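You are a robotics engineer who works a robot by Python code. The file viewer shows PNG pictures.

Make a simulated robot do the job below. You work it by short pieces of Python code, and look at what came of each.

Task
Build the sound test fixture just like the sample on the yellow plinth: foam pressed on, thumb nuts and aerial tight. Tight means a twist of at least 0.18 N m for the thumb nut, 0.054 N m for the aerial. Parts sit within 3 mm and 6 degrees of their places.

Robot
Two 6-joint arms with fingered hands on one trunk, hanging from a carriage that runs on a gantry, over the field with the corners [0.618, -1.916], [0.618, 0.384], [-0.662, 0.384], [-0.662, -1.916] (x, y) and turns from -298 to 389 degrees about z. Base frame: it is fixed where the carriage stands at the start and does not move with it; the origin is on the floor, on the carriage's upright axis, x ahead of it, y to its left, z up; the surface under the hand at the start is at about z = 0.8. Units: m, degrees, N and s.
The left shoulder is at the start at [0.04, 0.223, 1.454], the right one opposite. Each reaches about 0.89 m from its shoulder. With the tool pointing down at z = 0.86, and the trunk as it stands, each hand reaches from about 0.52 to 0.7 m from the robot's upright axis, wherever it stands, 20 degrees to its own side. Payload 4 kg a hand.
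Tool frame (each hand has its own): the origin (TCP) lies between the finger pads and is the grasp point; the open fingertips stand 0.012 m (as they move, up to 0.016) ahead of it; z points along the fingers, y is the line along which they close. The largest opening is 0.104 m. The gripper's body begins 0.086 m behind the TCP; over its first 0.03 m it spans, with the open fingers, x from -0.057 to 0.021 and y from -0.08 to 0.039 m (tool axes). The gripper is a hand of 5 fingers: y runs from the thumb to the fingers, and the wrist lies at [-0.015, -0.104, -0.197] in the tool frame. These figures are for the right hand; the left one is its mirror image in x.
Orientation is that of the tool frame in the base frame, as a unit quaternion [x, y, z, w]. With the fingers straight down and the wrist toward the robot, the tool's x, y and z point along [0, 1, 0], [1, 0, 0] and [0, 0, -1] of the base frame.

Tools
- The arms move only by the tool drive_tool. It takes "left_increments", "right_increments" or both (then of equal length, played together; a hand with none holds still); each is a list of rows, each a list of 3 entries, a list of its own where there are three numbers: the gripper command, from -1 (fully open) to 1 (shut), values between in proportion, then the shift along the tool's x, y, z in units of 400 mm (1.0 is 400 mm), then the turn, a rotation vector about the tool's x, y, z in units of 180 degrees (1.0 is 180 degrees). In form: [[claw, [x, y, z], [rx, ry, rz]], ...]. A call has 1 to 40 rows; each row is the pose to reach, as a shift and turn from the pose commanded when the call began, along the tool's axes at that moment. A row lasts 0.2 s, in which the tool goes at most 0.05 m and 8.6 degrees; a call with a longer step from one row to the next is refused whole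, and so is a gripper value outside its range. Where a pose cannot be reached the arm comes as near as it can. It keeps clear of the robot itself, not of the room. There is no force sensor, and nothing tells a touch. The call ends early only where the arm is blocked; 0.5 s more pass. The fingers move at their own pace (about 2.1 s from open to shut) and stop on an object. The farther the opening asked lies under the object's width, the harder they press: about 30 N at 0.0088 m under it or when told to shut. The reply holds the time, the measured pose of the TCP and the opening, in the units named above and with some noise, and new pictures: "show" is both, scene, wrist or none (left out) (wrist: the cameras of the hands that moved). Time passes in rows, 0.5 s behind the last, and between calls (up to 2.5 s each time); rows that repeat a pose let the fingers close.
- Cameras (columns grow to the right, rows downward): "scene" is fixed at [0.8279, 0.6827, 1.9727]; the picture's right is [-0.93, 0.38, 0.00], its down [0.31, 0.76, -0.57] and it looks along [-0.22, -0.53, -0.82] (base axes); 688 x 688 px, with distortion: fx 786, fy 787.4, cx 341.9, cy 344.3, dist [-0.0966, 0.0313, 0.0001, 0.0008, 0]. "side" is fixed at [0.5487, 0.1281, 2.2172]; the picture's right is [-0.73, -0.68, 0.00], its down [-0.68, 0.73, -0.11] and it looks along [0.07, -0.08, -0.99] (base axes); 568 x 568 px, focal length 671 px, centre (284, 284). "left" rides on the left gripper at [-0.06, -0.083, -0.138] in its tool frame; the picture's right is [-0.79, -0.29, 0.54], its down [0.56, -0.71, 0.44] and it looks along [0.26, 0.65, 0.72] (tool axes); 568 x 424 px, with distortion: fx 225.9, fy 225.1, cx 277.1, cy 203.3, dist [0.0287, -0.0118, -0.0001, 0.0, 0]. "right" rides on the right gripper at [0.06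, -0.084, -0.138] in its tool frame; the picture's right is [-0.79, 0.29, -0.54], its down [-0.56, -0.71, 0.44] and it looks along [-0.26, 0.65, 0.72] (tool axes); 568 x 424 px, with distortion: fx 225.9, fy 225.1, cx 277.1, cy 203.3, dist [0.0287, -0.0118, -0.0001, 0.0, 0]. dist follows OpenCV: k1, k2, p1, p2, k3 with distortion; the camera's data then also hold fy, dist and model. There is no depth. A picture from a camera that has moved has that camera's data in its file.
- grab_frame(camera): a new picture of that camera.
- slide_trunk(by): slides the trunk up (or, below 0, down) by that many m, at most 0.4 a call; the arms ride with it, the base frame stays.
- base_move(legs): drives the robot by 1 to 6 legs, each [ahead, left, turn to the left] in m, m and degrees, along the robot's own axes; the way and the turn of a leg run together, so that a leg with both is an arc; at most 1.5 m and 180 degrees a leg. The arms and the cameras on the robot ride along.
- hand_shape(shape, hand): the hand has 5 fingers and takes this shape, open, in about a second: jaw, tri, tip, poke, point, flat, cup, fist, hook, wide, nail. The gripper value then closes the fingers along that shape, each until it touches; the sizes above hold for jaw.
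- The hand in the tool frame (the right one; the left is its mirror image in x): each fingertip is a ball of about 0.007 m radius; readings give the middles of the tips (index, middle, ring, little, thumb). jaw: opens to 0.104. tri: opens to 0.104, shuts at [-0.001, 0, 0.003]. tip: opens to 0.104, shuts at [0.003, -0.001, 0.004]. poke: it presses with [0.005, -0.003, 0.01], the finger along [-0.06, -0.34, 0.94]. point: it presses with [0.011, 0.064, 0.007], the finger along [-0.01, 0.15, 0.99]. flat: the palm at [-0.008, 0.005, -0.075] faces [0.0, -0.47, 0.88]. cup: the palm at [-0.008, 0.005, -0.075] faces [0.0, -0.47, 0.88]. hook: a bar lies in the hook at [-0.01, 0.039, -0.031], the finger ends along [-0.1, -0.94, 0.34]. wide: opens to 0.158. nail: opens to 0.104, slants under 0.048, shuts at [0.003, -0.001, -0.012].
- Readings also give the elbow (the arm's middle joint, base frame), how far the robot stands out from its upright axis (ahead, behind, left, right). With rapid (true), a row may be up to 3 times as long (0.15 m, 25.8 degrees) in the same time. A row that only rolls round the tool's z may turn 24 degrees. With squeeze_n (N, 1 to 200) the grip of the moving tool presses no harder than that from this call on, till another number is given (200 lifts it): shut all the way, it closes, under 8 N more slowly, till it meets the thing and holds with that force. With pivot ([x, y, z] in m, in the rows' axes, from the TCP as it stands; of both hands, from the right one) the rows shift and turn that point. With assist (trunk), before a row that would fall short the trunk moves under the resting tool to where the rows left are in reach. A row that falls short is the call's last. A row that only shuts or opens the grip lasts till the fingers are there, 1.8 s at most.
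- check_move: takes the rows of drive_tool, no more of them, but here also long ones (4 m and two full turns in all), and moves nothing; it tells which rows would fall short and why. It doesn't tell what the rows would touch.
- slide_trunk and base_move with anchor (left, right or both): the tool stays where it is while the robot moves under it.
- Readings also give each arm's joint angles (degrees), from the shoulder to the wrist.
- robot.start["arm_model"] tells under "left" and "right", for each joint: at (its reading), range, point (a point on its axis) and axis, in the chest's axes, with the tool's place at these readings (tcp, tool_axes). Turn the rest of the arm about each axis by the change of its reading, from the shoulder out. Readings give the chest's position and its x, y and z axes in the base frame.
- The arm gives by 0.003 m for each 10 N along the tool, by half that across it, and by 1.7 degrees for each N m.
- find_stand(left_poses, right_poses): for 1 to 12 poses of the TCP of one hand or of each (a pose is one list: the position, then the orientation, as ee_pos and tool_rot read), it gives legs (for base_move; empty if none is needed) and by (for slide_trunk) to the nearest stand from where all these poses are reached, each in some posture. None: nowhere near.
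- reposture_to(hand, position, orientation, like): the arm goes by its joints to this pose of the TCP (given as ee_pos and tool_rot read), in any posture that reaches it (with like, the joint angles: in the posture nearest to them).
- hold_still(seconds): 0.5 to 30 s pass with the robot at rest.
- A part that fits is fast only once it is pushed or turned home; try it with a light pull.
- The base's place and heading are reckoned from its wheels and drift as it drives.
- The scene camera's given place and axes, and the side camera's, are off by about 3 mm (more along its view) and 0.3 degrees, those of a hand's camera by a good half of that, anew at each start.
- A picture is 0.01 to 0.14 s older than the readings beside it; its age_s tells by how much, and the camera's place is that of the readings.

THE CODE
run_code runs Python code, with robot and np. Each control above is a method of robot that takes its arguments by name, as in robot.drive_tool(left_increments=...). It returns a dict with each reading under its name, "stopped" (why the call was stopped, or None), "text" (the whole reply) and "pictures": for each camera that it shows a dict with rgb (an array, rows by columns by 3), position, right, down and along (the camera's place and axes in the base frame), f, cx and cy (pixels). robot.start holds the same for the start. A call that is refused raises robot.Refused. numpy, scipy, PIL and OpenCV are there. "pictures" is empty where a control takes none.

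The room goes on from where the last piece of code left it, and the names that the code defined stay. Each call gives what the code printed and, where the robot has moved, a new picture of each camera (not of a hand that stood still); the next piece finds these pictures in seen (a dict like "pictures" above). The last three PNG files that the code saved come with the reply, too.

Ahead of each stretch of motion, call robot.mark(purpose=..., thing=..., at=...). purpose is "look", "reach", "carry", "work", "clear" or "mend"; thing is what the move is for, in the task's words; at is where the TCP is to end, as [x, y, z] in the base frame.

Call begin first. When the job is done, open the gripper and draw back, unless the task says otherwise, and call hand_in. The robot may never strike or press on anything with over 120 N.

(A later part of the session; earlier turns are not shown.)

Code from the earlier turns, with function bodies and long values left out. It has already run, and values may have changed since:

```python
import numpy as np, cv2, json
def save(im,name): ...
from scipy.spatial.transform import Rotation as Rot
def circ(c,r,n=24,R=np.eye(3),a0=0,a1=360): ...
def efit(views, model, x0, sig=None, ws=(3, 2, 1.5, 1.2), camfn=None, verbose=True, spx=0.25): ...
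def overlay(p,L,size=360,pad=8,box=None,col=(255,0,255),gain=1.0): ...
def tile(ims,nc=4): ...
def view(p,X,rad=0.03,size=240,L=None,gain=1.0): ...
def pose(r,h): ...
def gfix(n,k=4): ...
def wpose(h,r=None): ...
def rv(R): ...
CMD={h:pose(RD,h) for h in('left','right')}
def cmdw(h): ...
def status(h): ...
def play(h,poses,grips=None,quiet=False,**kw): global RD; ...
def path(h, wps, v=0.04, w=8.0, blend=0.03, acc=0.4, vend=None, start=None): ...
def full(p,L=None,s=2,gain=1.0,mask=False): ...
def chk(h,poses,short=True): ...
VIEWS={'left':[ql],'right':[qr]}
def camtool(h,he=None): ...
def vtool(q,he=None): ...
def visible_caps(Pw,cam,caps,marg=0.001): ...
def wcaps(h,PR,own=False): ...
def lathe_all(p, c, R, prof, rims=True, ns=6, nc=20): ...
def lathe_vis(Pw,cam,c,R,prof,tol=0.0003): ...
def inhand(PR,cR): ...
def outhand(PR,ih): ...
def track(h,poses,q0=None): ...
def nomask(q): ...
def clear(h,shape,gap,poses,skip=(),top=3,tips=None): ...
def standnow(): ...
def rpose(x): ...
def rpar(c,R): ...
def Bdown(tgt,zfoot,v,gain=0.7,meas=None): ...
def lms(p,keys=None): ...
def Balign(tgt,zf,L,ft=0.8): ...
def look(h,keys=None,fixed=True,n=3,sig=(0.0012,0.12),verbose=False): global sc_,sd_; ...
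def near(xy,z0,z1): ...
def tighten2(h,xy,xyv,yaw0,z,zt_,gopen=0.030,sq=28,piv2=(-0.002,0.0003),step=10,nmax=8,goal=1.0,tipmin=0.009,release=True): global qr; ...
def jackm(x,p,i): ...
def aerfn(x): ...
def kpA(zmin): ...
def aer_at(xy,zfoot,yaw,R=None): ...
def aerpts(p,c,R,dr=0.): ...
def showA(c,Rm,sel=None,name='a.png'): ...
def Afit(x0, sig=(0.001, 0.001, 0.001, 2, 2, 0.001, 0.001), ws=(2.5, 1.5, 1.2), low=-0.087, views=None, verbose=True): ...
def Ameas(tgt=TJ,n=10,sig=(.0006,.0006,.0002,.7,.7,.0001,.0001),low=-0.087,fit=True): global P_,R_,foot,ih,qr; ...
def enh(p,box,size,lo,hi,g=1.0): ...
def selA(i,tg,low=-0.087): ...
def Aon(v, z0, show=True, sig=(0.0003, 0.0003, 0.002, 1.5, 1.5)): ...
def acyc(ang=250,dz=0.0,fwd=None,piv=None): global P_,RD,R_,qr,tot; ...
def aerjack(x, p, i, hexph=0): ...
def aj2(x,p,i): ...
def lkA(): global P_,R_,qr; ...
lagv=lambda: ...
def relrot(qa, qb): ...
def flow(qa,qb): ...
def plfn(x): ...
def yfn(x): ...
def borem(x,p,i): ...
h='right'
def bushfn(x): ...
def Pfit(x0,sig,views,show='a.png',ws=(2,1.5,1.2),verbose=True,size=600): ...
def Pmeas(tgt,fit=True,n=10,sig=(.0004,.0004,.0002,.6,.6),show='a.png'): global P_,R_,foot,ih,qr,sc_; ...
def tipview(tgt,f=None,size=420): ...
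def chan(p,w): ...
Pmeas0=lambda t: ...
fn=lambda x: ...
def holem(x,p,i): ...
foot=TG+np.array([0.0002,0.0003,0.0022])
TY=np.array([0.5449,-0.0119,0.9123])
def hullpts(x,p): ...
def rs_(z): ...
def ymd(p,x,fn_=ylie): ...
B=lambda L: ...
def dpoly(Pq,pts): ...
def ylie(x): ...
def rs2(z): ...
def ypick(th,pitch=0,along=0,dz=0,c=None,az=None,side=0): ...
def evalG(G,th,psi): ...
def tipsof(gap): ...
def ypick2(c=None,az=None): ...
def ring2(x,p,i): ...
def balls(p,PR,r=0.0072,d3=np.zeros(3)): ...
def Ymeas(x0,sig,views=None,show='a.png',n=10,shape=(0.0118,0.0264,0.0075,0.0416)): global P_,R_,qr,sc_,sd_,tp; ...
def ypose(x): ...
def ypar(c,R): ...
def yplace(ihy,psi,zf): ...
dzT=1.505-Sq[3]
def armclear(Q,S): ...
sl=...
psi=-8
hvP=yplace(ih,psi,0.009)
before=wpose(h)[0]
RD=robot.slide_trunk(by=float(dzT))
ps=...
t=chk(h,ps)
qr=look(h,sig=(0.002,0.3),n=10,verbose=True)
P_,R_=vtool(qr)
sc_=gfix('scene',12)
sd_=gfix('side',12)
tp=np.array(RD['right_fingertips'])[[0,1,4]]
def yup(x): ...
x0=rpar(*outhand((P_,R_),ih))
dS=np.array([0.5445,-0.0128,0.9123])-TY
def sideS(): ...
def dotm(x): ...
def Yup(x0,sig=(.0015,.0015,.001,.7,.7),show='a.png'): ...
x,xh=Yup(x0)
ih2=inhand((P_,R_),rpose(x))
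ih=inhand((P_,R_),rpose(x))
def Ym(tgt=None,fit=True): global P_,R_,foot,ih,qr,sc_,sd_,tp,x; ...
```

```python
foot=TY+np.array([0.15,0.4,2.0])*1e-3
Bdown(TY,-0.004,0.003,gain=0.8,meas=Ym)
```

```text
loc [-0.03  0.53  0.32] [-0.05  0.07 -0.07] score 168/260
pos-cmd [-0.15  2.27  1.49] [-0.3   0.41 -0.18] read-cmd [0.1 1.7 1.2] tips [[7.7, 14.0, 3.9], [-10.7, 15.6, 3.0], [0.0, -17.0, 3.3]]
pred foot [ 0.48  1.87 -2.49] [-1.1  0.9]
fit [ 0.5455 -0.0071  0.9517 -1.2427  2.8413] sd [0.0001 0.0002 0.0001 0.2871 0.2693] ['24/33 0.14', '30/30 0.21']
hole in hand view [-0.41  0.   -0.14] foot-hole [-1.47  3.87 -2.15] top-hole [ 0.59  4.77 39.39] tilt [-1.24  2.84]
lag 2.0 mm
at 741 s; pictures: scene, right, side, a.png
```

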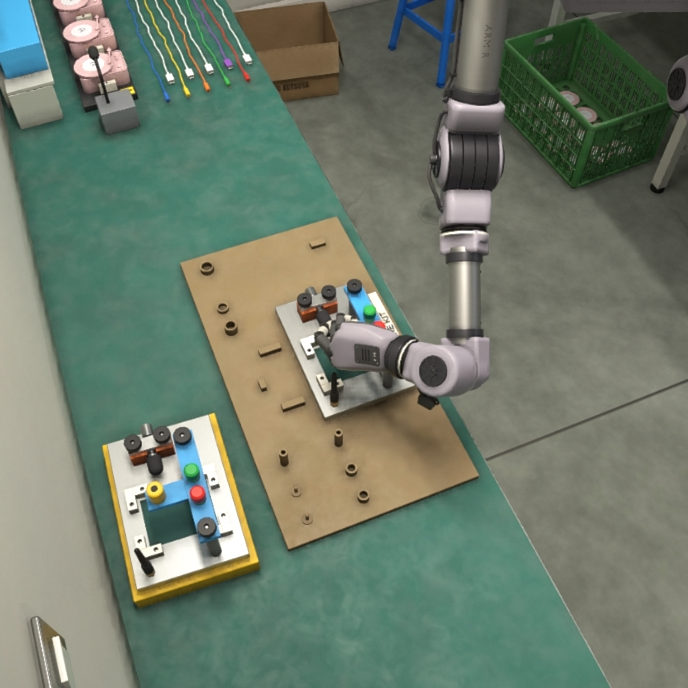

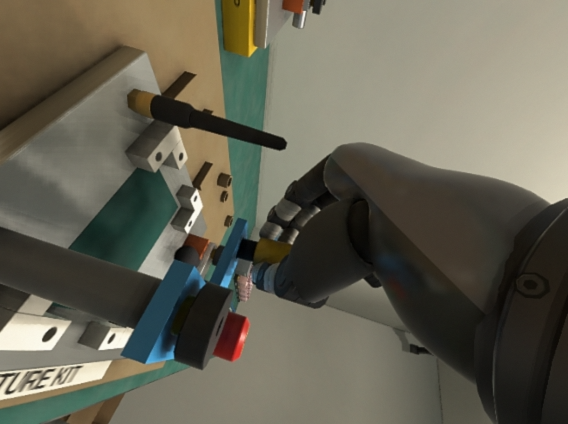

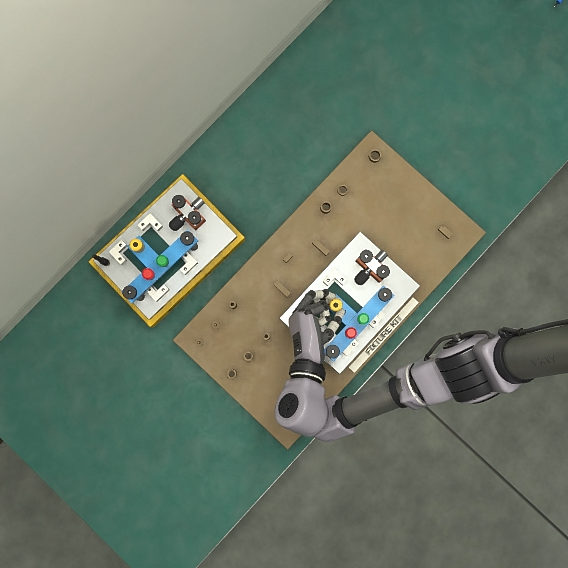

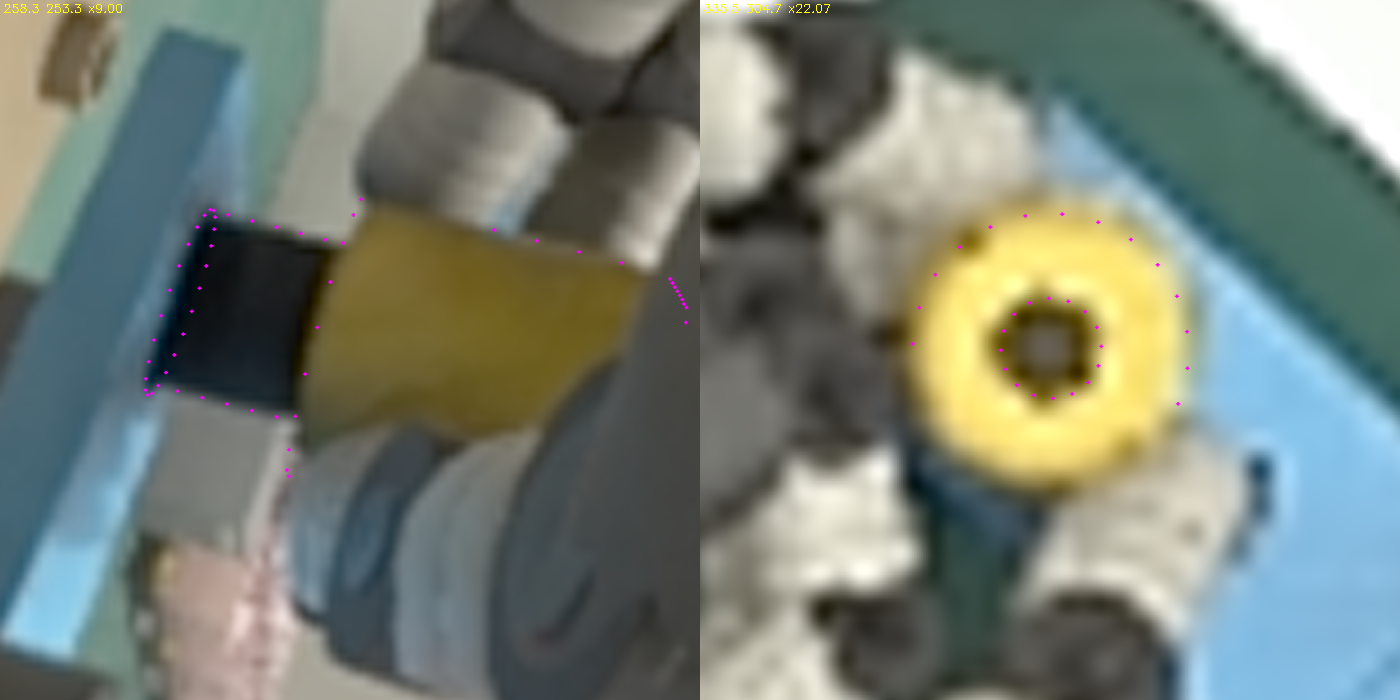

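```python
x1,xh=Yup(np.r_[x[:3],-6,x[4]],sig=(.001,.001,.001,5,2))
x1,xh=Yup(x1,sig=(.001,.001,.001,5,2))
ims=[overlay(q,[],560,box=(260,250,28),gain=g_) for q,g_ in zip(VIEWS['right'][-4:],(1.6,2.4,2.4,2.4))];save(tile(ims,2),'b.png')
print(qr['position'],inhand((P_,R_),rpose(x1))[0]*1000,inhand((P_,R_),rpose(x1))[1][:,2])
```

```text
fit [ 0.5458 -0.007   0.9519 -2.688   2.9723] sd [0.0001 0.0002 0.0002 1.1537 0.4208] ['25/35 0.08', '30/30 0.16']
hole in hand view [-0.41  0.   -0.14] foot-hole [-1.3   2.99 -1.93] top-hole [ 0.86  4.94 39.57] tilt [-2.69  2.97]
fit [ 0.5458 -0.007   0.9519 -2.5974  3.0164] sd [0.0001 0.0002 0.0001 1.1303 0.4137] ['25/34 0.09', '30/30 0.16']
hole in hand view [-0.41  0.   -0.14] foot-hole [-1.33  3.06 -1.93] top-hole [ 0.86  4.95 39.57] tilt [-2.6   3.02]
[0.4866 0.157  0.9383] [-14.9509  -0.37    -5.3156] [-0.8788  0.0759 -0.4711]
at 741 s; pictures: a.png, b.png
```

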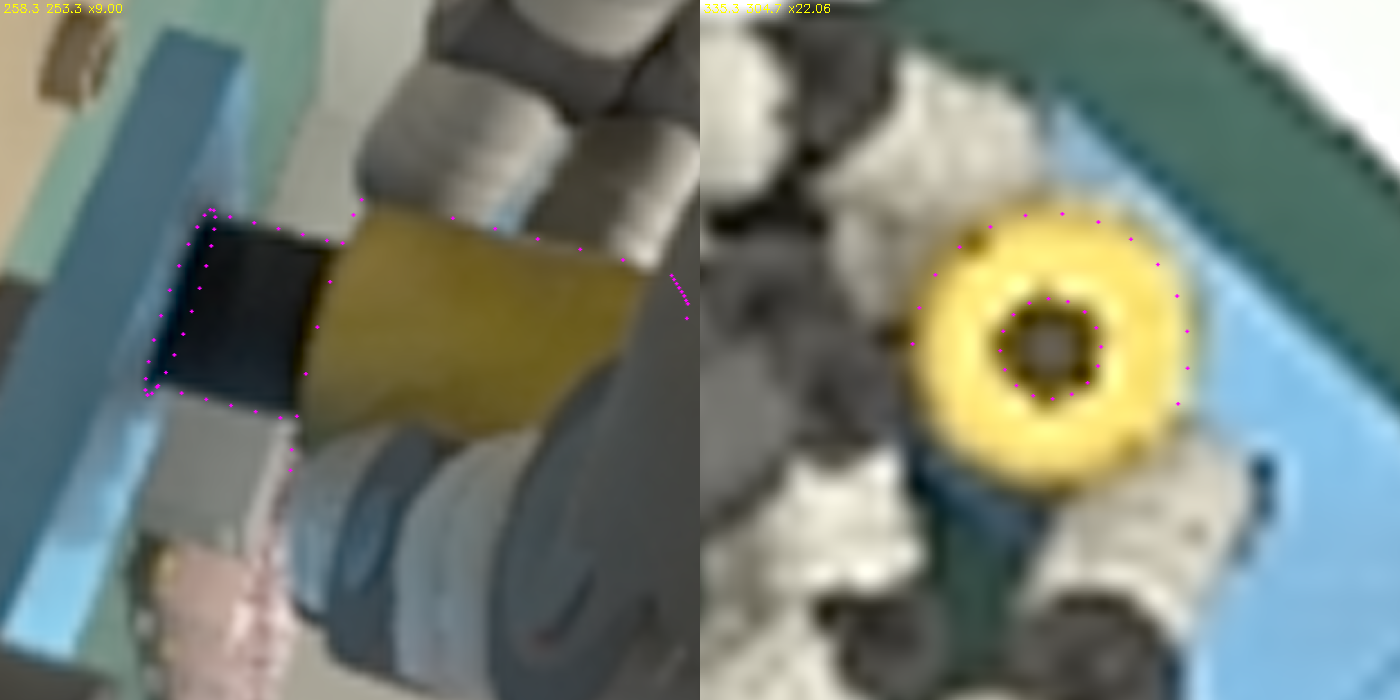

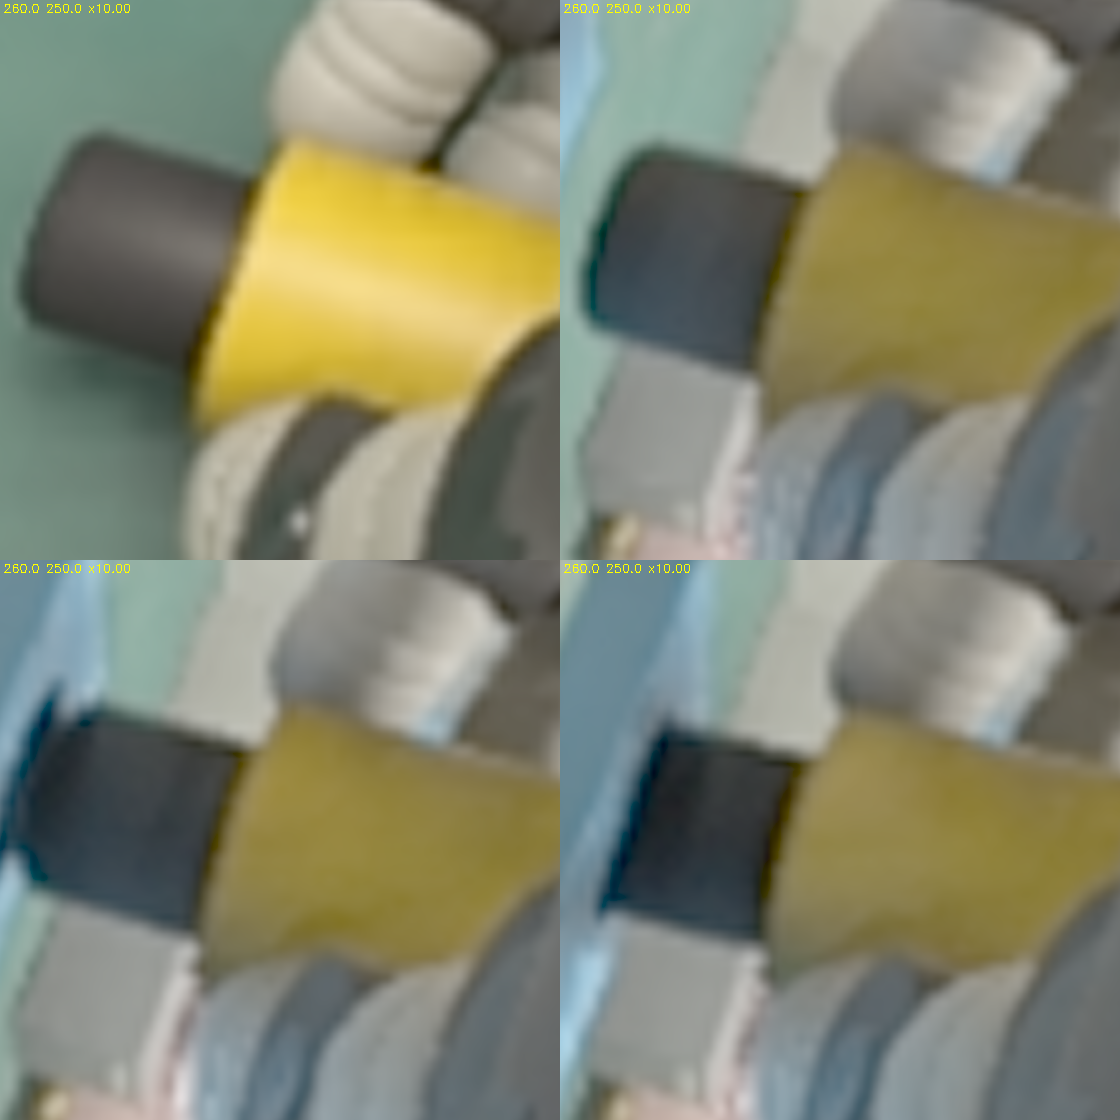

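```python
print(rv(wpose(h)[1]@cmdw(h)[1].T).round(2),RD['right_joint angles'],standnow())
ft_=TY+np.array([-0.4,0.5,-2.0])*1e-3;ct=x1[:3];zz=(ct-ft_)/np.linalg.norm(ct-ft_);xx=np.r_[ct,np.degrees(np.arcsin(-zz[1])),np.degrees(np.arcsin(zz[0]))];print(xx)
ih=inhand((P_,R_),rpose(xx))
Rr=Rot.from_rotvec(0.8*np.cross(zz,[0,0,1.])).as_matrix();pc,Rc=cmdw(h);fc=ft_+(pc-P_)
t1=(fc+Rr@(pc-fc)+[0.0002,-0.0003,0],Rr@Rc);t2=(t1[0]+[0,0,-0.002],t1[1]);t3=(t1[0]+[0,0,-0.007],t1[1])
print((t1[0]-pc)*1000,rv(Rr),track(h,[t1,t2,t3]));print(chk(h,[t1,t2,t3]))
act=lambda t:(t[0]+(P_-pc),t[1]);tpsH=[tp[0],tp[1],0,0,tp[2]]
print(clear(h,'tri',None,[(P_,R_)],top=4,tips=tpsH),clear(h,'tri',None,[act(t3)],top=4,tips=tpsH))
```

```text
[-0.18  0.25 -0.15] [16.3, 3.5, 0.0, 40.3, -49.2, -106.8, 62.4] [ 0.0446 -0.1348 71.3553  1.5031]
[ 0.5458 -0.007   0.9519 -6.102   1.7275]
[-0.4279 -2.5142  0.453 ] [ 4.8724 -1.3818  0.    ] (array([[  11.7051,    3.6656,    0.    ,   49.7286,  -48.4569, -106.5879,   62.9531],
       [  11.8999,    3.639 ,    0.    ,   49.0681,  -48.3807, -106.2845,   63.322 ],
       [  12.4115,    3.5738,    0.    ,   47.3702,  -48.1948, -105.509 ,   64.257 ]]), array([8.4121, 8.7155, 9.491 ]))
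every row is in reach
right fingertips at the last pose, as now bent (base frame): [[0.561, -0.013, 0.921], [0.56, -0.021, 0.936], [0.546, 0.033, 0.984], [0.541, 0.028, 1.0], [0.529, -0.011, 0.926]]
[('T2', 8.4, 'idx0'), ('red', 11.5, 'th1'), ('aer', 18.4, 'idx2'), ('bushR', 20.2, 'th1')] [('T2', 2.1, 'idx0'), ('red', 9.5, 'th1'), ('bushR', 15.8, 'th1'), ('nut4', 18.7, 'th2')]
at 741 s; pictures: scene, side
```

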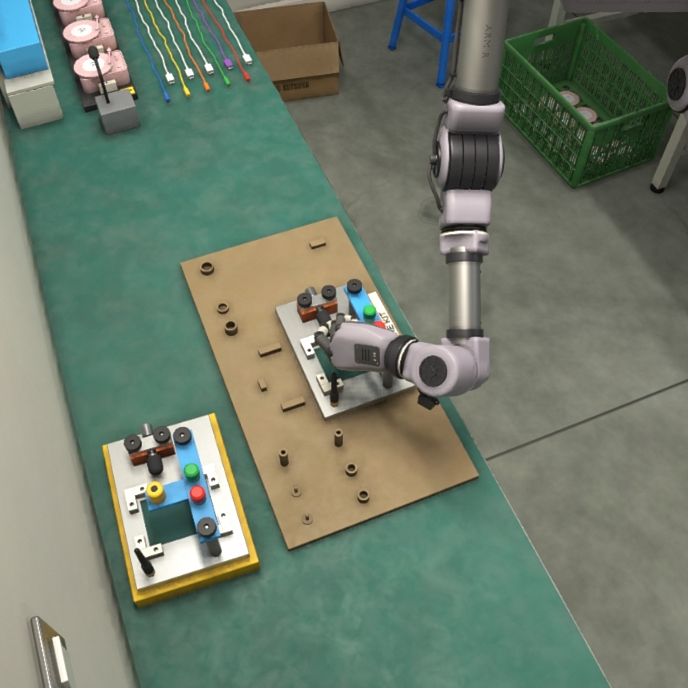

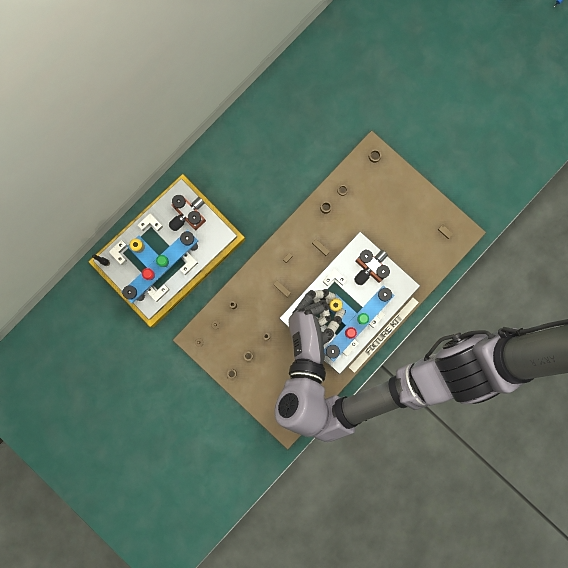

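```python
Rr=Rot.from_rotvec(0.65*np.cross(zz,[0,0,1.])).as_matrix()
t2=(fc+Rr@(pc-fc)+[0.0002,0.0003,-0.002],Rr@Rc)
play(h,path(h,[t2],v=0.002,w=2),quiet=True)
def Ym2():
    global qr,P_,R_,sd_,ih,foot,x,tp,zz
    qr=look(h,sig=(0.002,0.3),n=10,verbose=True);P_,R_=vtool(qr);sd_=gfix('side',12);tp=np.array(RD['right_fingertips'])[[0,1,4]]
    print('pos-cmd',((P_-cmdw(h)[0])*1000).round(2),rv(R_@cmdw(h)[1].T).round(2),'read-cmd',((wpose(h)[0]-cmdw(h)[0])*1000).round(1),rv(wpose(h)[1]@cmdw(h)[1].T).round(2),'tips',(tp*1000).round(1).tolist())
    x0=rpar(*outhand((P_,R_),ih));c,R=rpose(x0);print('pred top',((c-TY)*1000).round(2),'foot',((c+R@[0,0,-0.0416]-TY)*1000).round(2),x0[3:].round(2))
    x,xh=Yup(x0,sig=(.002,.002,.001,1,1));c,R=rpose(x);foot=c+R@[0,0,-0.0416];ih=inhand((P_,R_),(c,R))
Ym2()
```

```text
loc [0.77 1.74 0.31] [-0.37  0.55 -0.16] score 147/208
pos-cmd [0.76 2.73 3.22] [-0.58  0.32 -0.29] read-cmd [0.7 2.7 2.2] [-0.17 -0.23 -0.21] tips [[7.7, 14.0, 3.9], [-10.7, 15.6, 3.0], [-0.3, -17.2, 2.9]]
pred top [ 1.12  2.91 39.53] foot [ 0.75  1.15 -2.03] [-2.42  0.5 ]
fit [ 0.5462 -0.0088  0.9529 -2.8455  2.2759] sd [0.0001 0.0002 0.0002 0.8507 0.3748] ['23/36 0.10', '30/30 0.19']
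hole in hand view [-0.06  0.02 -0.16] foot-hole [-0.33  1.04 -0.97] top-hole [ 1.32  3.1  40.55] tilt [-2.85  2.28]
at 742 s; pictures: scene, right, side, a.png
```

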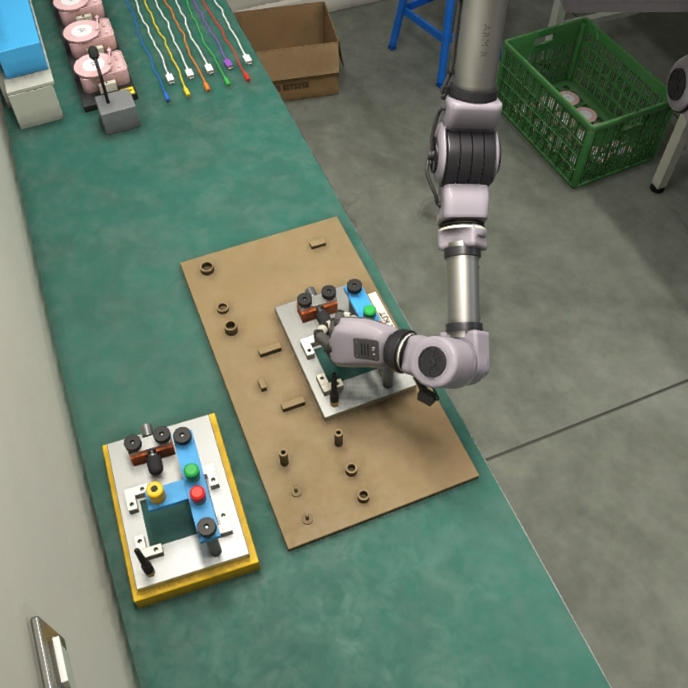

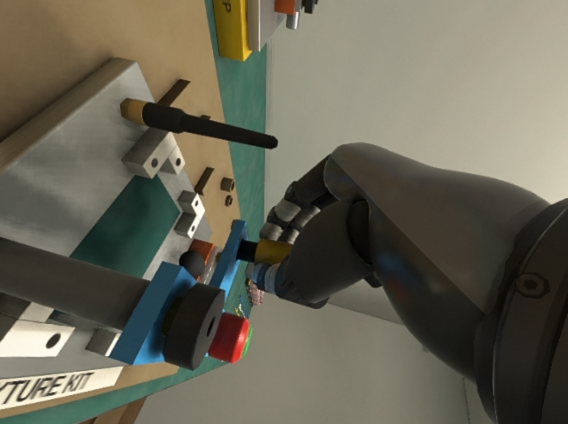

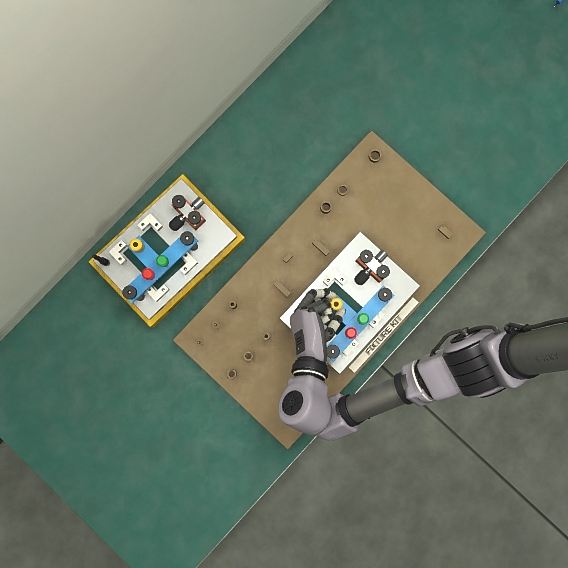

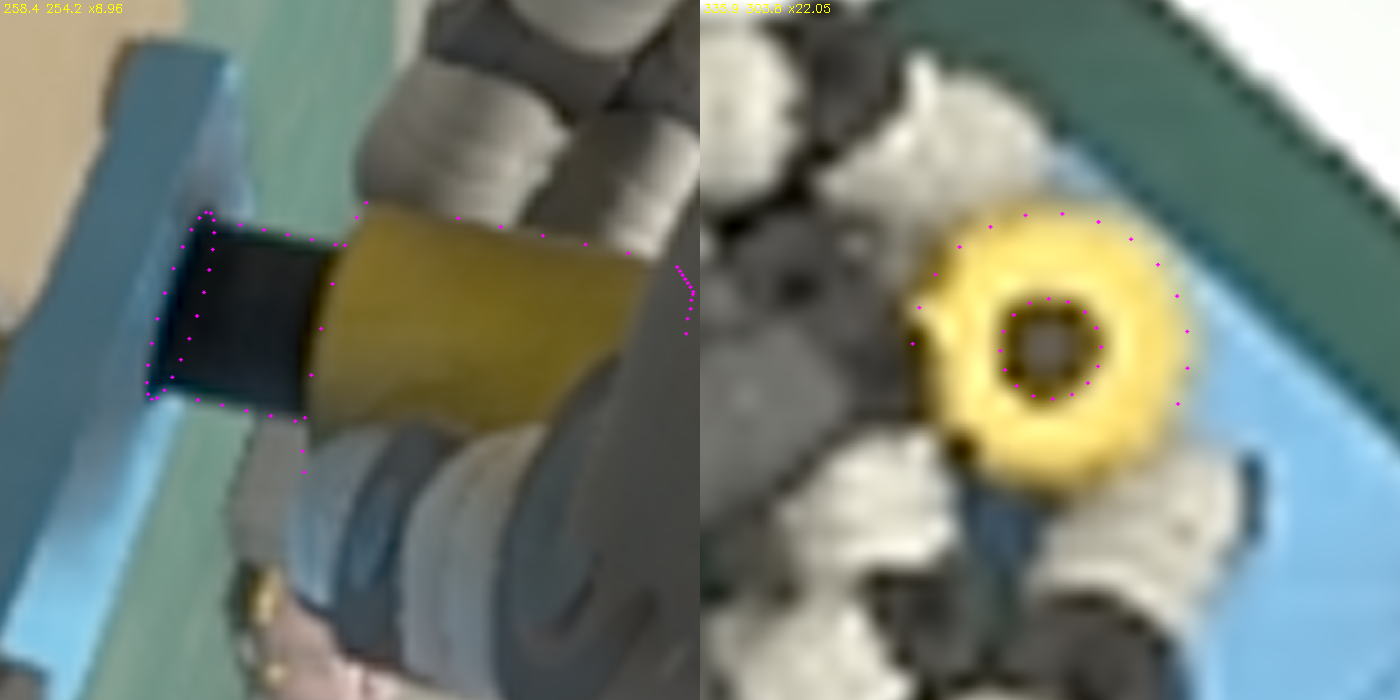

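```python
pc,Rc=cmdw(h);free_=np.array([-0.3,0.0,0.0])*1e-3
ct=x[:3].copy();ft_=TY+np.array([0.2,-1.6,-1.1])*1e-3;zz=(ct-ft_)/np.linalg.norm(ct-ft_);xx=np.r_[ct,np.degrees(np.arcsin(-zz[1])),np.degrees(np.arcsin(zz[0]))];print(xx)
ih=inhand((P_,R_),rpose(xx))
u0=(P_-free_+[0,-0.0002,-0.0002],Rc)
Rr=Rot.from_rotvec(np.radians([4.0,-0.8,0])).as_matrix()
# turn about a point a little under the top so that the foot comes 2.0 mm to +y
piv=ft_+zz*0.029-free_
u1=(piv+Rr@(u0[0]-piv)+[-0.0005,0,0],Rr@Rc)
print((u0[0]-pc)*1000,(u1[0]-u0[0])*1000,((piv+Rr@(ft_-free_-piv)+free_+[-0.0005,0,0])-TY)*1000,track(h,[u0,u1])[1])
ps=path(h,[u0],v=0.003)+path(h,[u1],v=0.002,w=2,start=u0);print(len(ps))
play(h,ps,quiet=True);Ym2()
```

```text
[ 0.5462 -0.0088  0.9529 -6.4421  1.5301]
[1.0617 2.533  3.0208] [-0.4461  0.2696  0.2739] [ 0.1035  0.4177 -1.2648] [8.3419 8.834 ]
7
loc [-0.03  0.97 -0.13] [-0.44  0.43 -0.03] score 175/264
pos-cmd [-0.21  0.53  0.68] [-0.47  0.44 -0.15] read-cmd [-0.9 -0.2  1.4] [-0.14  0.07 -0.18] tips [[7.7, 14.0, 3.9], [-10.7, 15.6, 3.0], [0.4, -16.8, 2.8]]
pred top [ 0.77  2.52 41.09] foot [ 0.17  0.82 -0.47] [-2.34  0.83]
fit [ 0.5457 -0.008   0.9528 -2.5699  1.802 ] sd [0.0001 0.0002 0.0001 0.8515 0.3711] ['23/35 0.10', '27/30 0.20']
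hole in hand view [-0.1  -0.   -0.15] foot-hole [-0.51  2.04 -1.04] top-hole [ 0.8  3.9 40.5] tilt [-2.57  1.8 ]
at 744 s; pictures: scene, right, side, a.png
```

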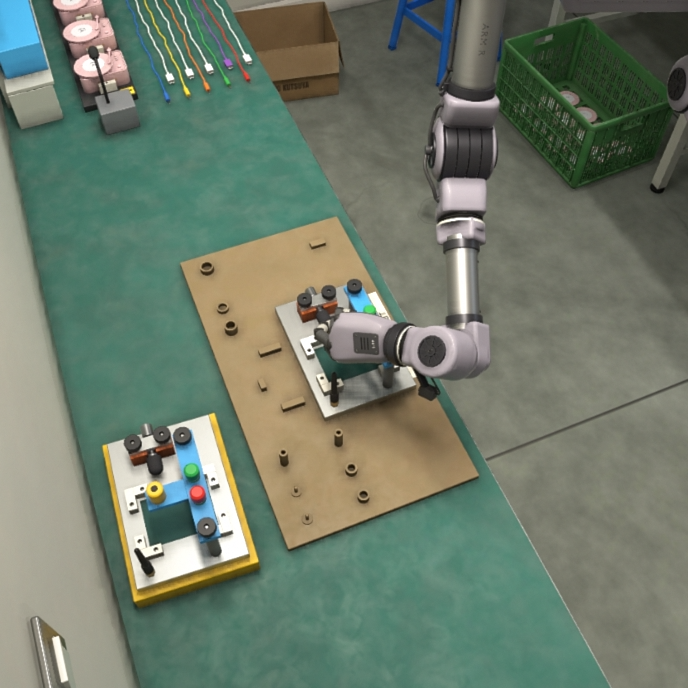

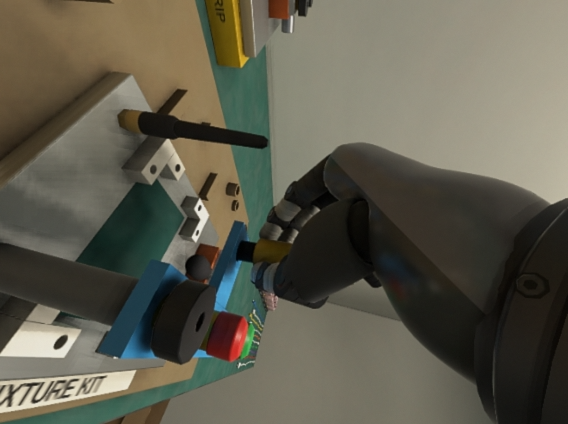

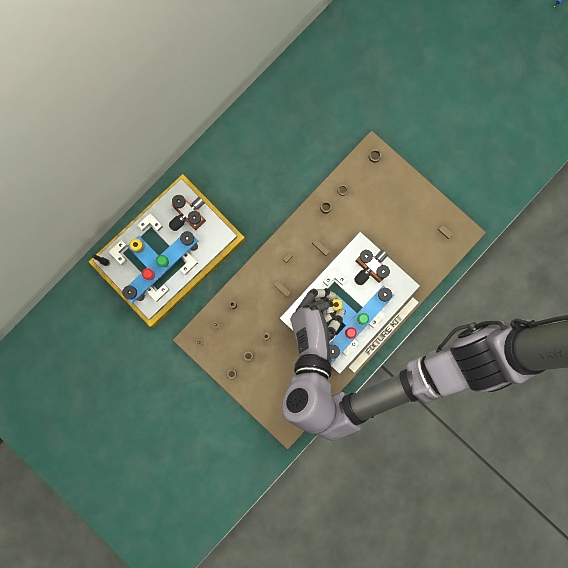

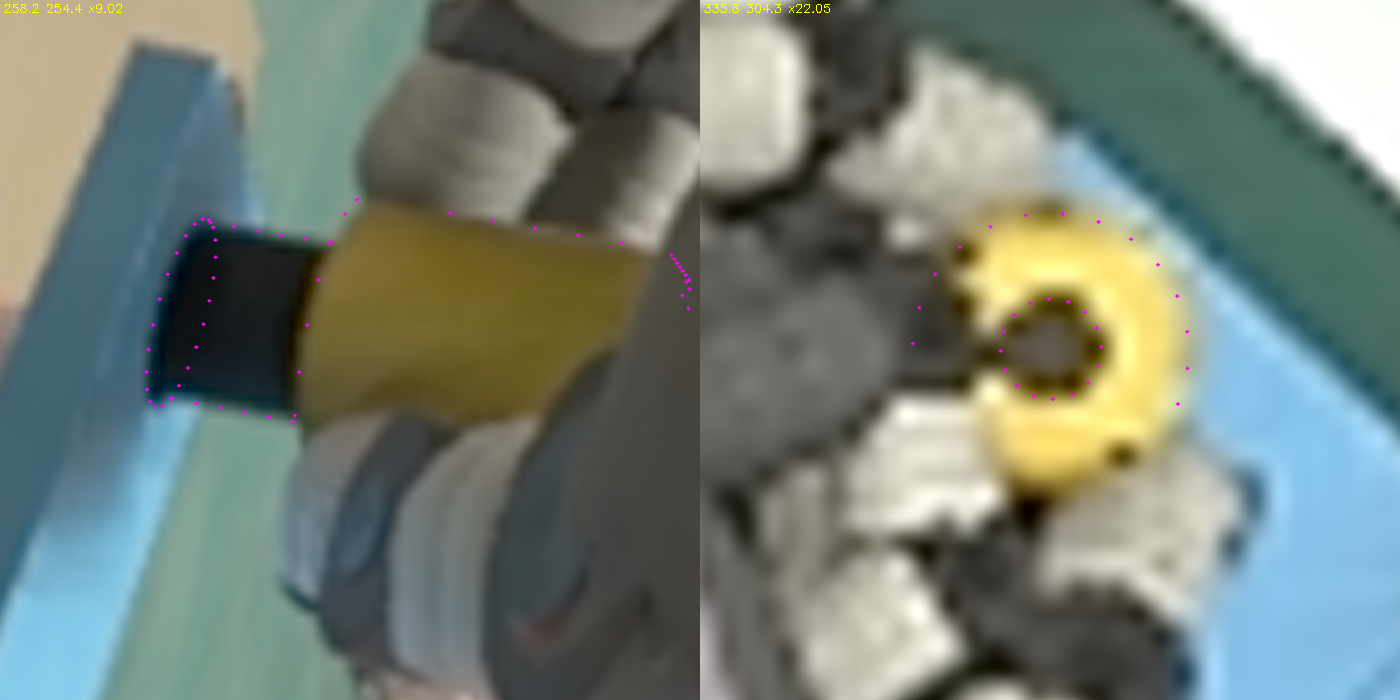

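```python
ct=x[:3].copy();ft_=TY+np.array([-0.1,0.8,-1.0])*1e-3;zz=(ct-ft_)/np.linalg.norm(ct-ft_);xx=np.r_[ct,np.degrees(np.arcsin(-zz[1])),np.degrees(np.arcsin(zz[0]))];print(xx)
ih=inhand((P_,R_),rpose(xx));print(ih[0]*1000,ih[1][:,2])
pc,Rc=cmdw(h)
ps=[(pc+np.array(d)*1e-3,Rc) for d in([0.1,-1.4,0.2],[0.1,-1.7,-0.6],[0.1,-1.9,-1.8],[0.1,-2.1,-3.2])]
play(h,ps,quiet=True);Ym2()
```

```text
[ 0.5457 -0.008   0.9528 -4.2781  1.2421]
[-14.4842  -0.3556  -6.833 ] [-0.7913  0.054  -0.6091]
loc [0.6  0.08 1.53] [-0.11  0.17 -0.03] score 172/269
pos-cmd [0.04 1.92 3.57] [ 0.    0.11 -0.26] read-cmd [0.4 1.5 3.8] [ 0.04 -0.06 -0.39] tips [[7.7, 14.0, 3.9], [-10.7, 15.6, 3.0], [0.4, -16.8, 2.8]]
pred top [ 1.06  3.06 40.16] foot [ 0.39  0.3  -1.35] [-3.8   0.92]
fit [ 0.546  -0.009   0.9532 -3.6863  1.1065] sd [0.0001 0.0002 0.0001 0.8341 0.3604] ['23/35 0.10', '30/30 0.24']
hole in hand view [ 0.19  0.01 -0.2 ] foot-hole [ 0.31  0.23 -0.56] top-hole [ 1.11  2.91 40.95] tilt [-3.69  1.11]
at 745 s; pictures: scene, side, a.png
```

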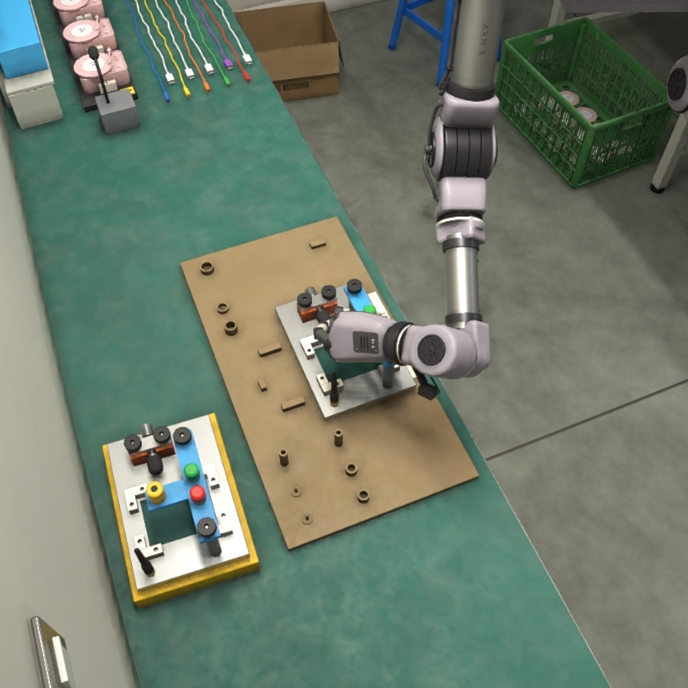

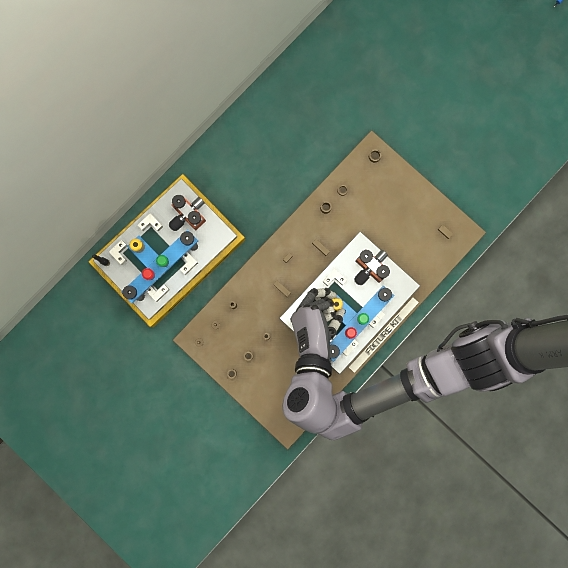

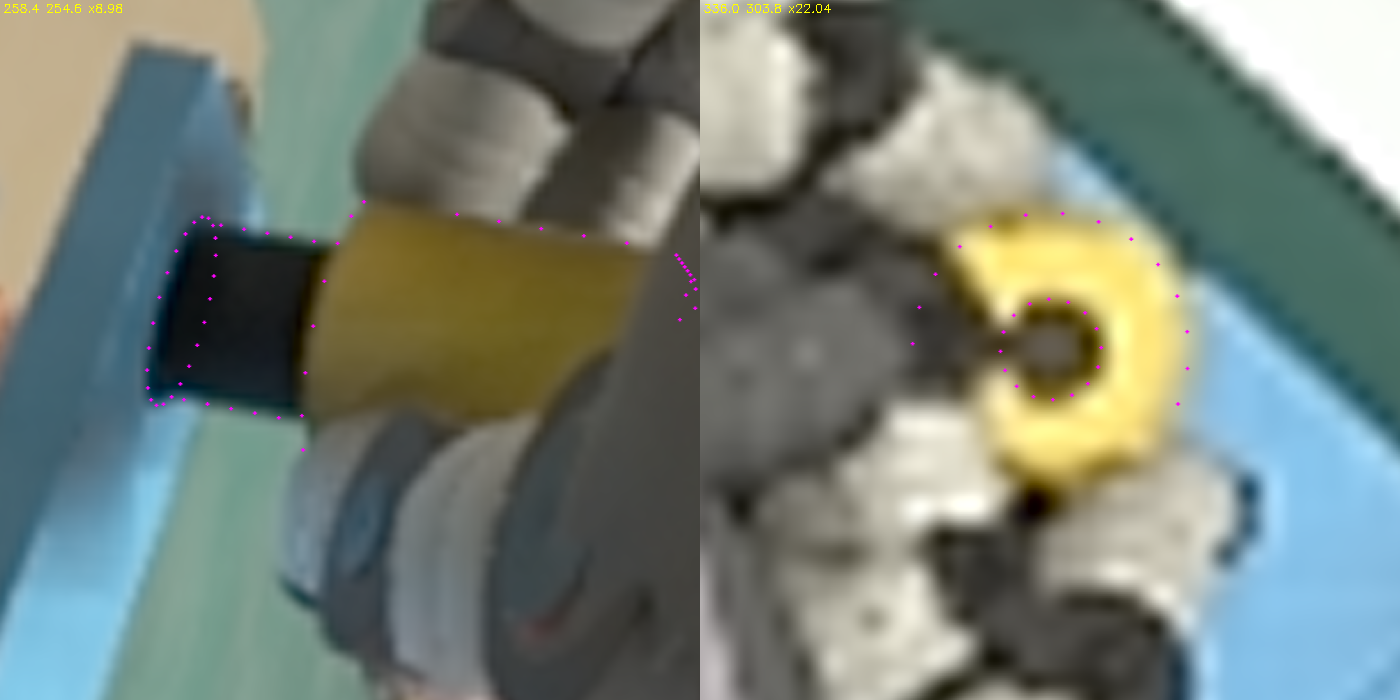

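```python
VS=VIEWS['right'][-7:];qlast=qr
LW=(0.299,0.587,0.114)
def toolview(q):
    p,Rc=camtool('right');ql=chan(q,LW);ql['f32']=255*(np.clip(ql['f32'],0,255)/255)**1.0
    P0,R0_=vtool(q);return dict(ql,position=R0_.T@(q['position']-P0),right=R0_.T@q['right'],down=R0_.T@q['down'],along=R0_.T@q['along'])
def ytool(x):
    # grip-level point on the axis (14 mm under the top rim), pivot angle, y slope
    a=np.array([-np.cos(np.radians(x[3])),np.tan(np.radians(x[4])),-np.sin(np.radians(x[3]))]);a/=np.linalg.norm(a);b=np.cross([0,1.,0],a);b/=np.linalg.norm(b)
    return np.array(x[:3])+a*0.014,np.c_[b,np.cross(a,b),a]
def ymodel(x,p,free_foot):
    c,R=ytool(x);a=R[:,2];d=p['position']-c;u=d-a*(d@a);u/=np.linalg.norm(u);n=np.cross(a,u);Rr=np.c_[u,n,a]
    if n[1]<0:n=-n;Rr=np.c_[u,n,a]
    def line(r,z0,z1,sg,k):
        ph=np.arccos(r/np.linalg.norm(d-a*(d@a)));o=r*(np.cos(ph)*u+sg*np.sin(ph)*n);z=np.linspace(z0,z1,k)[:,None];return c+o+z*a,np.tile(a,(k,1))
    L=[circ(c-a*0.0264,0.0118,14,Rr,-36,36),circ(c-a*0.0264,0.0118,4,Rr,50,68),line(0.0118,-0.024,-0.006,1,10),line(0.0075,-0.038,-0.029,1,7),line(0.0075,-0.038,-0.029,-1,7)]
    if free_foot: L.append(circ(c-a*0.0416,0.0066,10,Rr,-55,55))
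    return L
out=[];ims=[]
for i,q in enumerate(VS):
    tv=toolview(q);x0=np.r_[-0.0032,0,0.003,[25.5,27,27,33,35,40,40][i],1.5]
    xt=efit([tv],lambda x,p,k:ymodel(x,p,i<2),x0,[.001,.001,.0005,6,3],ws=(2,1.5,1.2),spx=0.12);out.append(xt)
    c,R=ytool(xt);print('   n.axis %.3f'%(R[:,2]@[0.224,0.873,-0.428]),' hand lean %.1f'%np.degrees(np.arccos(-vtool(q)[1][2,2])))
    ims.append(overlay(tv,ymodel(xt,tv,i<2),400,box=(260,252,28),gain=2.2))
save(tile(ims,4),'a.png')
```

```text
fit [-0.0026 -0.0007  0.0028 22.2837  2.1534] sd [0.0001 0.0003 0.0005 0.3971 0.2933] ['49/52 0.15']
   n.axis -0.012  hand lean 24.9
fit [-0.0025 -0.0008  0.0023 26.6659  2.3032] sd [0.0001 0.0002 0.0004 0.3226 0.2584] ['49/52 0.11']
   n.axis 0.027  hand lean 63.8
fit [-0.0024 -0.0009  0.0024 25.4126  3.0677] sd [0.0002 0.0002 0.0004 0.7403 0.3567] ['40/42 0.13']
   n.axis 0.028  hand lean 64.7
fit [-0.0035 -0.0006  0.0022 30.9972  2.9624] sd [0.0002 0.0003 0.0004 0.7786 0.3826] ['40/42 0.14']
   n.axis 0.073  hand lean 64.8
fit [-0.0033 -0.0008  0.0026 27.6824  7.0198] sd [0.0002 0.0002 0.0004 1.1772 0.6224] ['41/42 0.10']
   n.axis 0.107  hand lean 61.0
fit [-0.0045 -0.0001  0.0024 43.4788  1.3305] sd [0.0002 0.0003 0.0004 0.8666 0.3942] ['40/42 0.12']
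   n.axis 0.152  hand lean 56.9
fit [-0.0023 -0.001   0.0028 34.3437  5.326 ] sd [0.0003 0.0003 0.0005 1.7469 1.007 ] ['25/42 0.09']
   n.axis 0.137  hand lean 56.4
at 745 s; pictures: a.png
```

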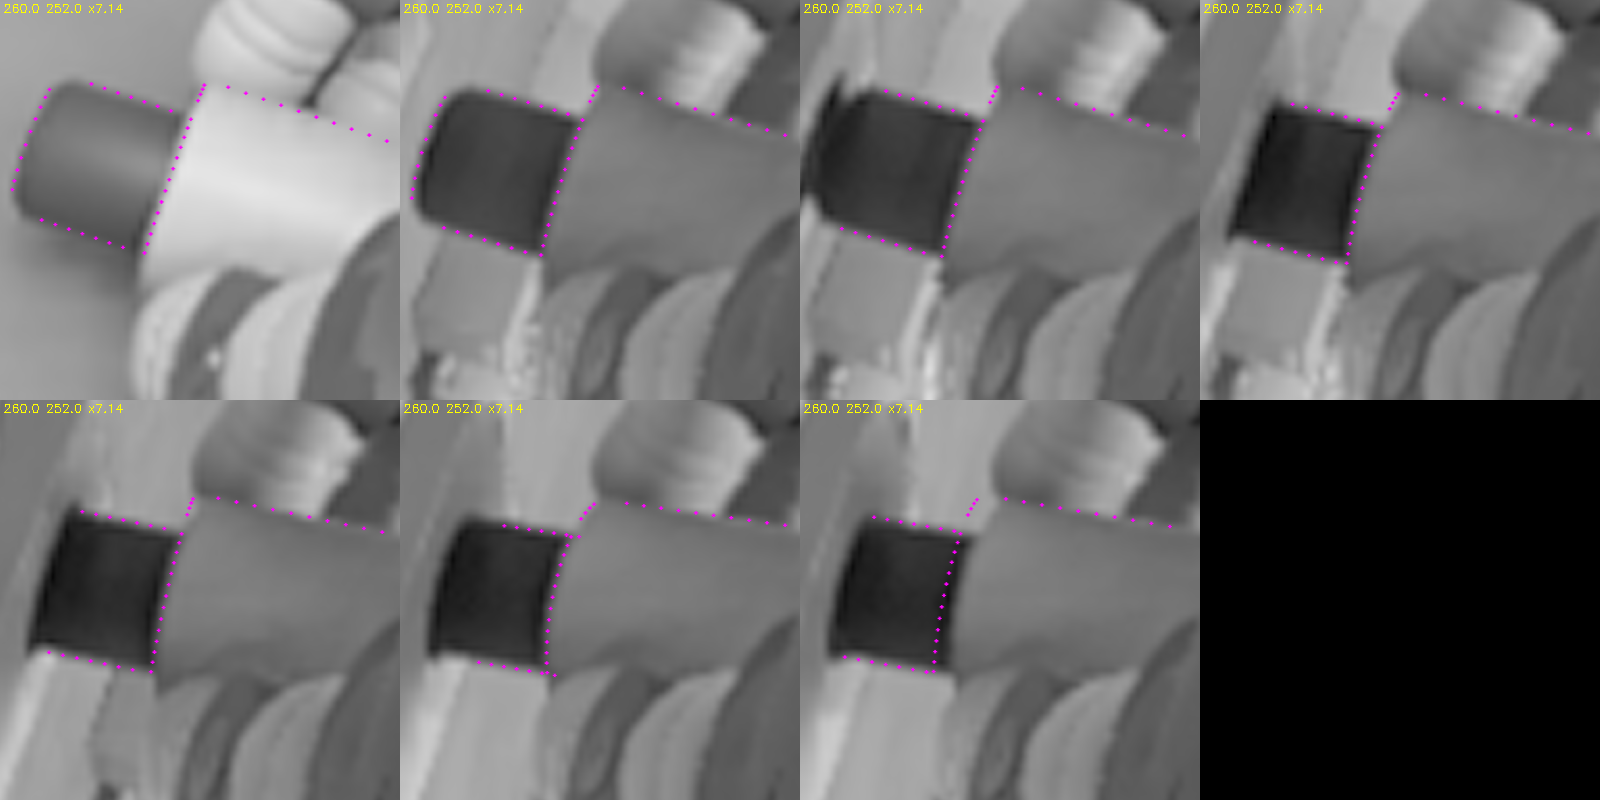

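```python
pc,Rc=cmdw(h)
ct=x[:3].copy();ft_=TY+np.array([1.1,-2.7,-0.55])*1e-3;zz=(ct-ft_)/np.linalg.norm(ct-ft_);xx=np.r_[ct,np.degrees(np.arcsin(-zz[1])),np.degrees(np.arcsin(zz[0]))];print(xx)
ih=inhand((P_,R_),rpose(xx));print(ih[0]*1000,ih[1][:,2])
free_=np.array([-0.2,0.3,0.3])*1e-3
u0=(P_-free_+[0,0,0.0016],Rc)
Rr=Rot.from_rotvec(np.radians([4.0,0.3,0])).as_matrix()
fw=TY+np.array([0.1,-0.1,1.0])*1e-3
u1=(fw+Rr@(P_-ft_)-free_,Rr@Rc)
print((u0[0]-pc)*1000,(u1[0]-u0[0])*1000,track(h,[u0,u1])[1],clear(h,'tri',None,[u1,(u1[0]-[0,0,0.01],u1[1])],top=4,tips=[tp[0],tp[1],0,0,tp[2]]))
ps=path(h,[u0],v=0.003)+path(h,[u1],v=0.002,w=2,start=u0);print(len(ps))
play(h,ps,quiet=True);Ym2()
def proxy(q,x0,ff=False,show='b.png'):
    tv=toolview(q);xt=efit([tv],lambda x,p,k:ymodel(x,p,ff),x0,[.001,.001,.0005,6,3],ws=(3,2,1.5,1.2),spx=0.12)
    c,R=ytool(xt);print('   n.axis %.3f'%(R[:,2]@[0.224,0.873,-0.428]),' hand lean %.1f'%np.degrees(np.arccos(-vtool(q)[1][2,2])));return xt,overlay(tv,ymodel(xt,tv,ff),600,box=(260,252,28),gain=2.2)
a_=[proxy(q,[-0.0048,-0.0002,0.0024,42,2]) for q in(qlast,qr)];save(tile([a[1] for a in a_],2),'b.png')
```

```text
[ 0.546  -0.009   0.9532 -7.6962  0.0148]
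[-15.2165  -0.2396  -7.1503] [-0.751   0.028  -0.6597]
[0.2393 1.6171 4.8672] [-0.8683  0.844   0.4336] [8.612  9.1775] [('T2', 0.8, 'idx0'), ('red', 10.1, 'th1'), ('bushR', 16.8, 'th1'), ('T1', 20.1, 'th1')]
8
loc [0.36 1.92 0.89] [ 0.03  0.12 -0.03] score 199/300
pos-cmd [ 0.24  0.69 -0.13] [-0.06  0.38 -0.28] read-cmd [-1.   0.7 -1.3] [ 0.04  0.19 -0.27] tips [[7.7, 14.0, 3.9], [-10.7, 15.6, 3.0], [1.8, -16.7, 3.0]]
pred top [ 0.84  3.01 42.36] foot [0.43 0.28 0.85] [-3.75  0.57]
fit [ 0.5455 -0.0081  0.9536 -2.8985  0.1271] sd [0.0002 0.0002 0.0001 0.7123 0.3809] ['23/37 0.26', '27/30 0.30']
hole in hand view [ 0.11  0.02 -0.18] foot-hole [ 0.55  1.69 -0.23] top-hole [ 0.64  3.79 41.32] tilt [-2.9   0.13]
fit [-0.0047 -0.0004  0.0018 41.3516  2.2992] sd [0.0002 0.0003 0.0004 0.9654 0.4195] ['42/42 0.11']
   n.axis 0.150  hand lean 56.4
fit [-0.0039 -0.0001  0.0021 46.841  -0.3619] sd [0.0002 0.0003 0.0004 0.9146 0.4039] ['40/42 0.10']
   n.axis 0.153  hand lean 52.5
at 747 s; pictures: scene, right, side, a.png, b.png
```

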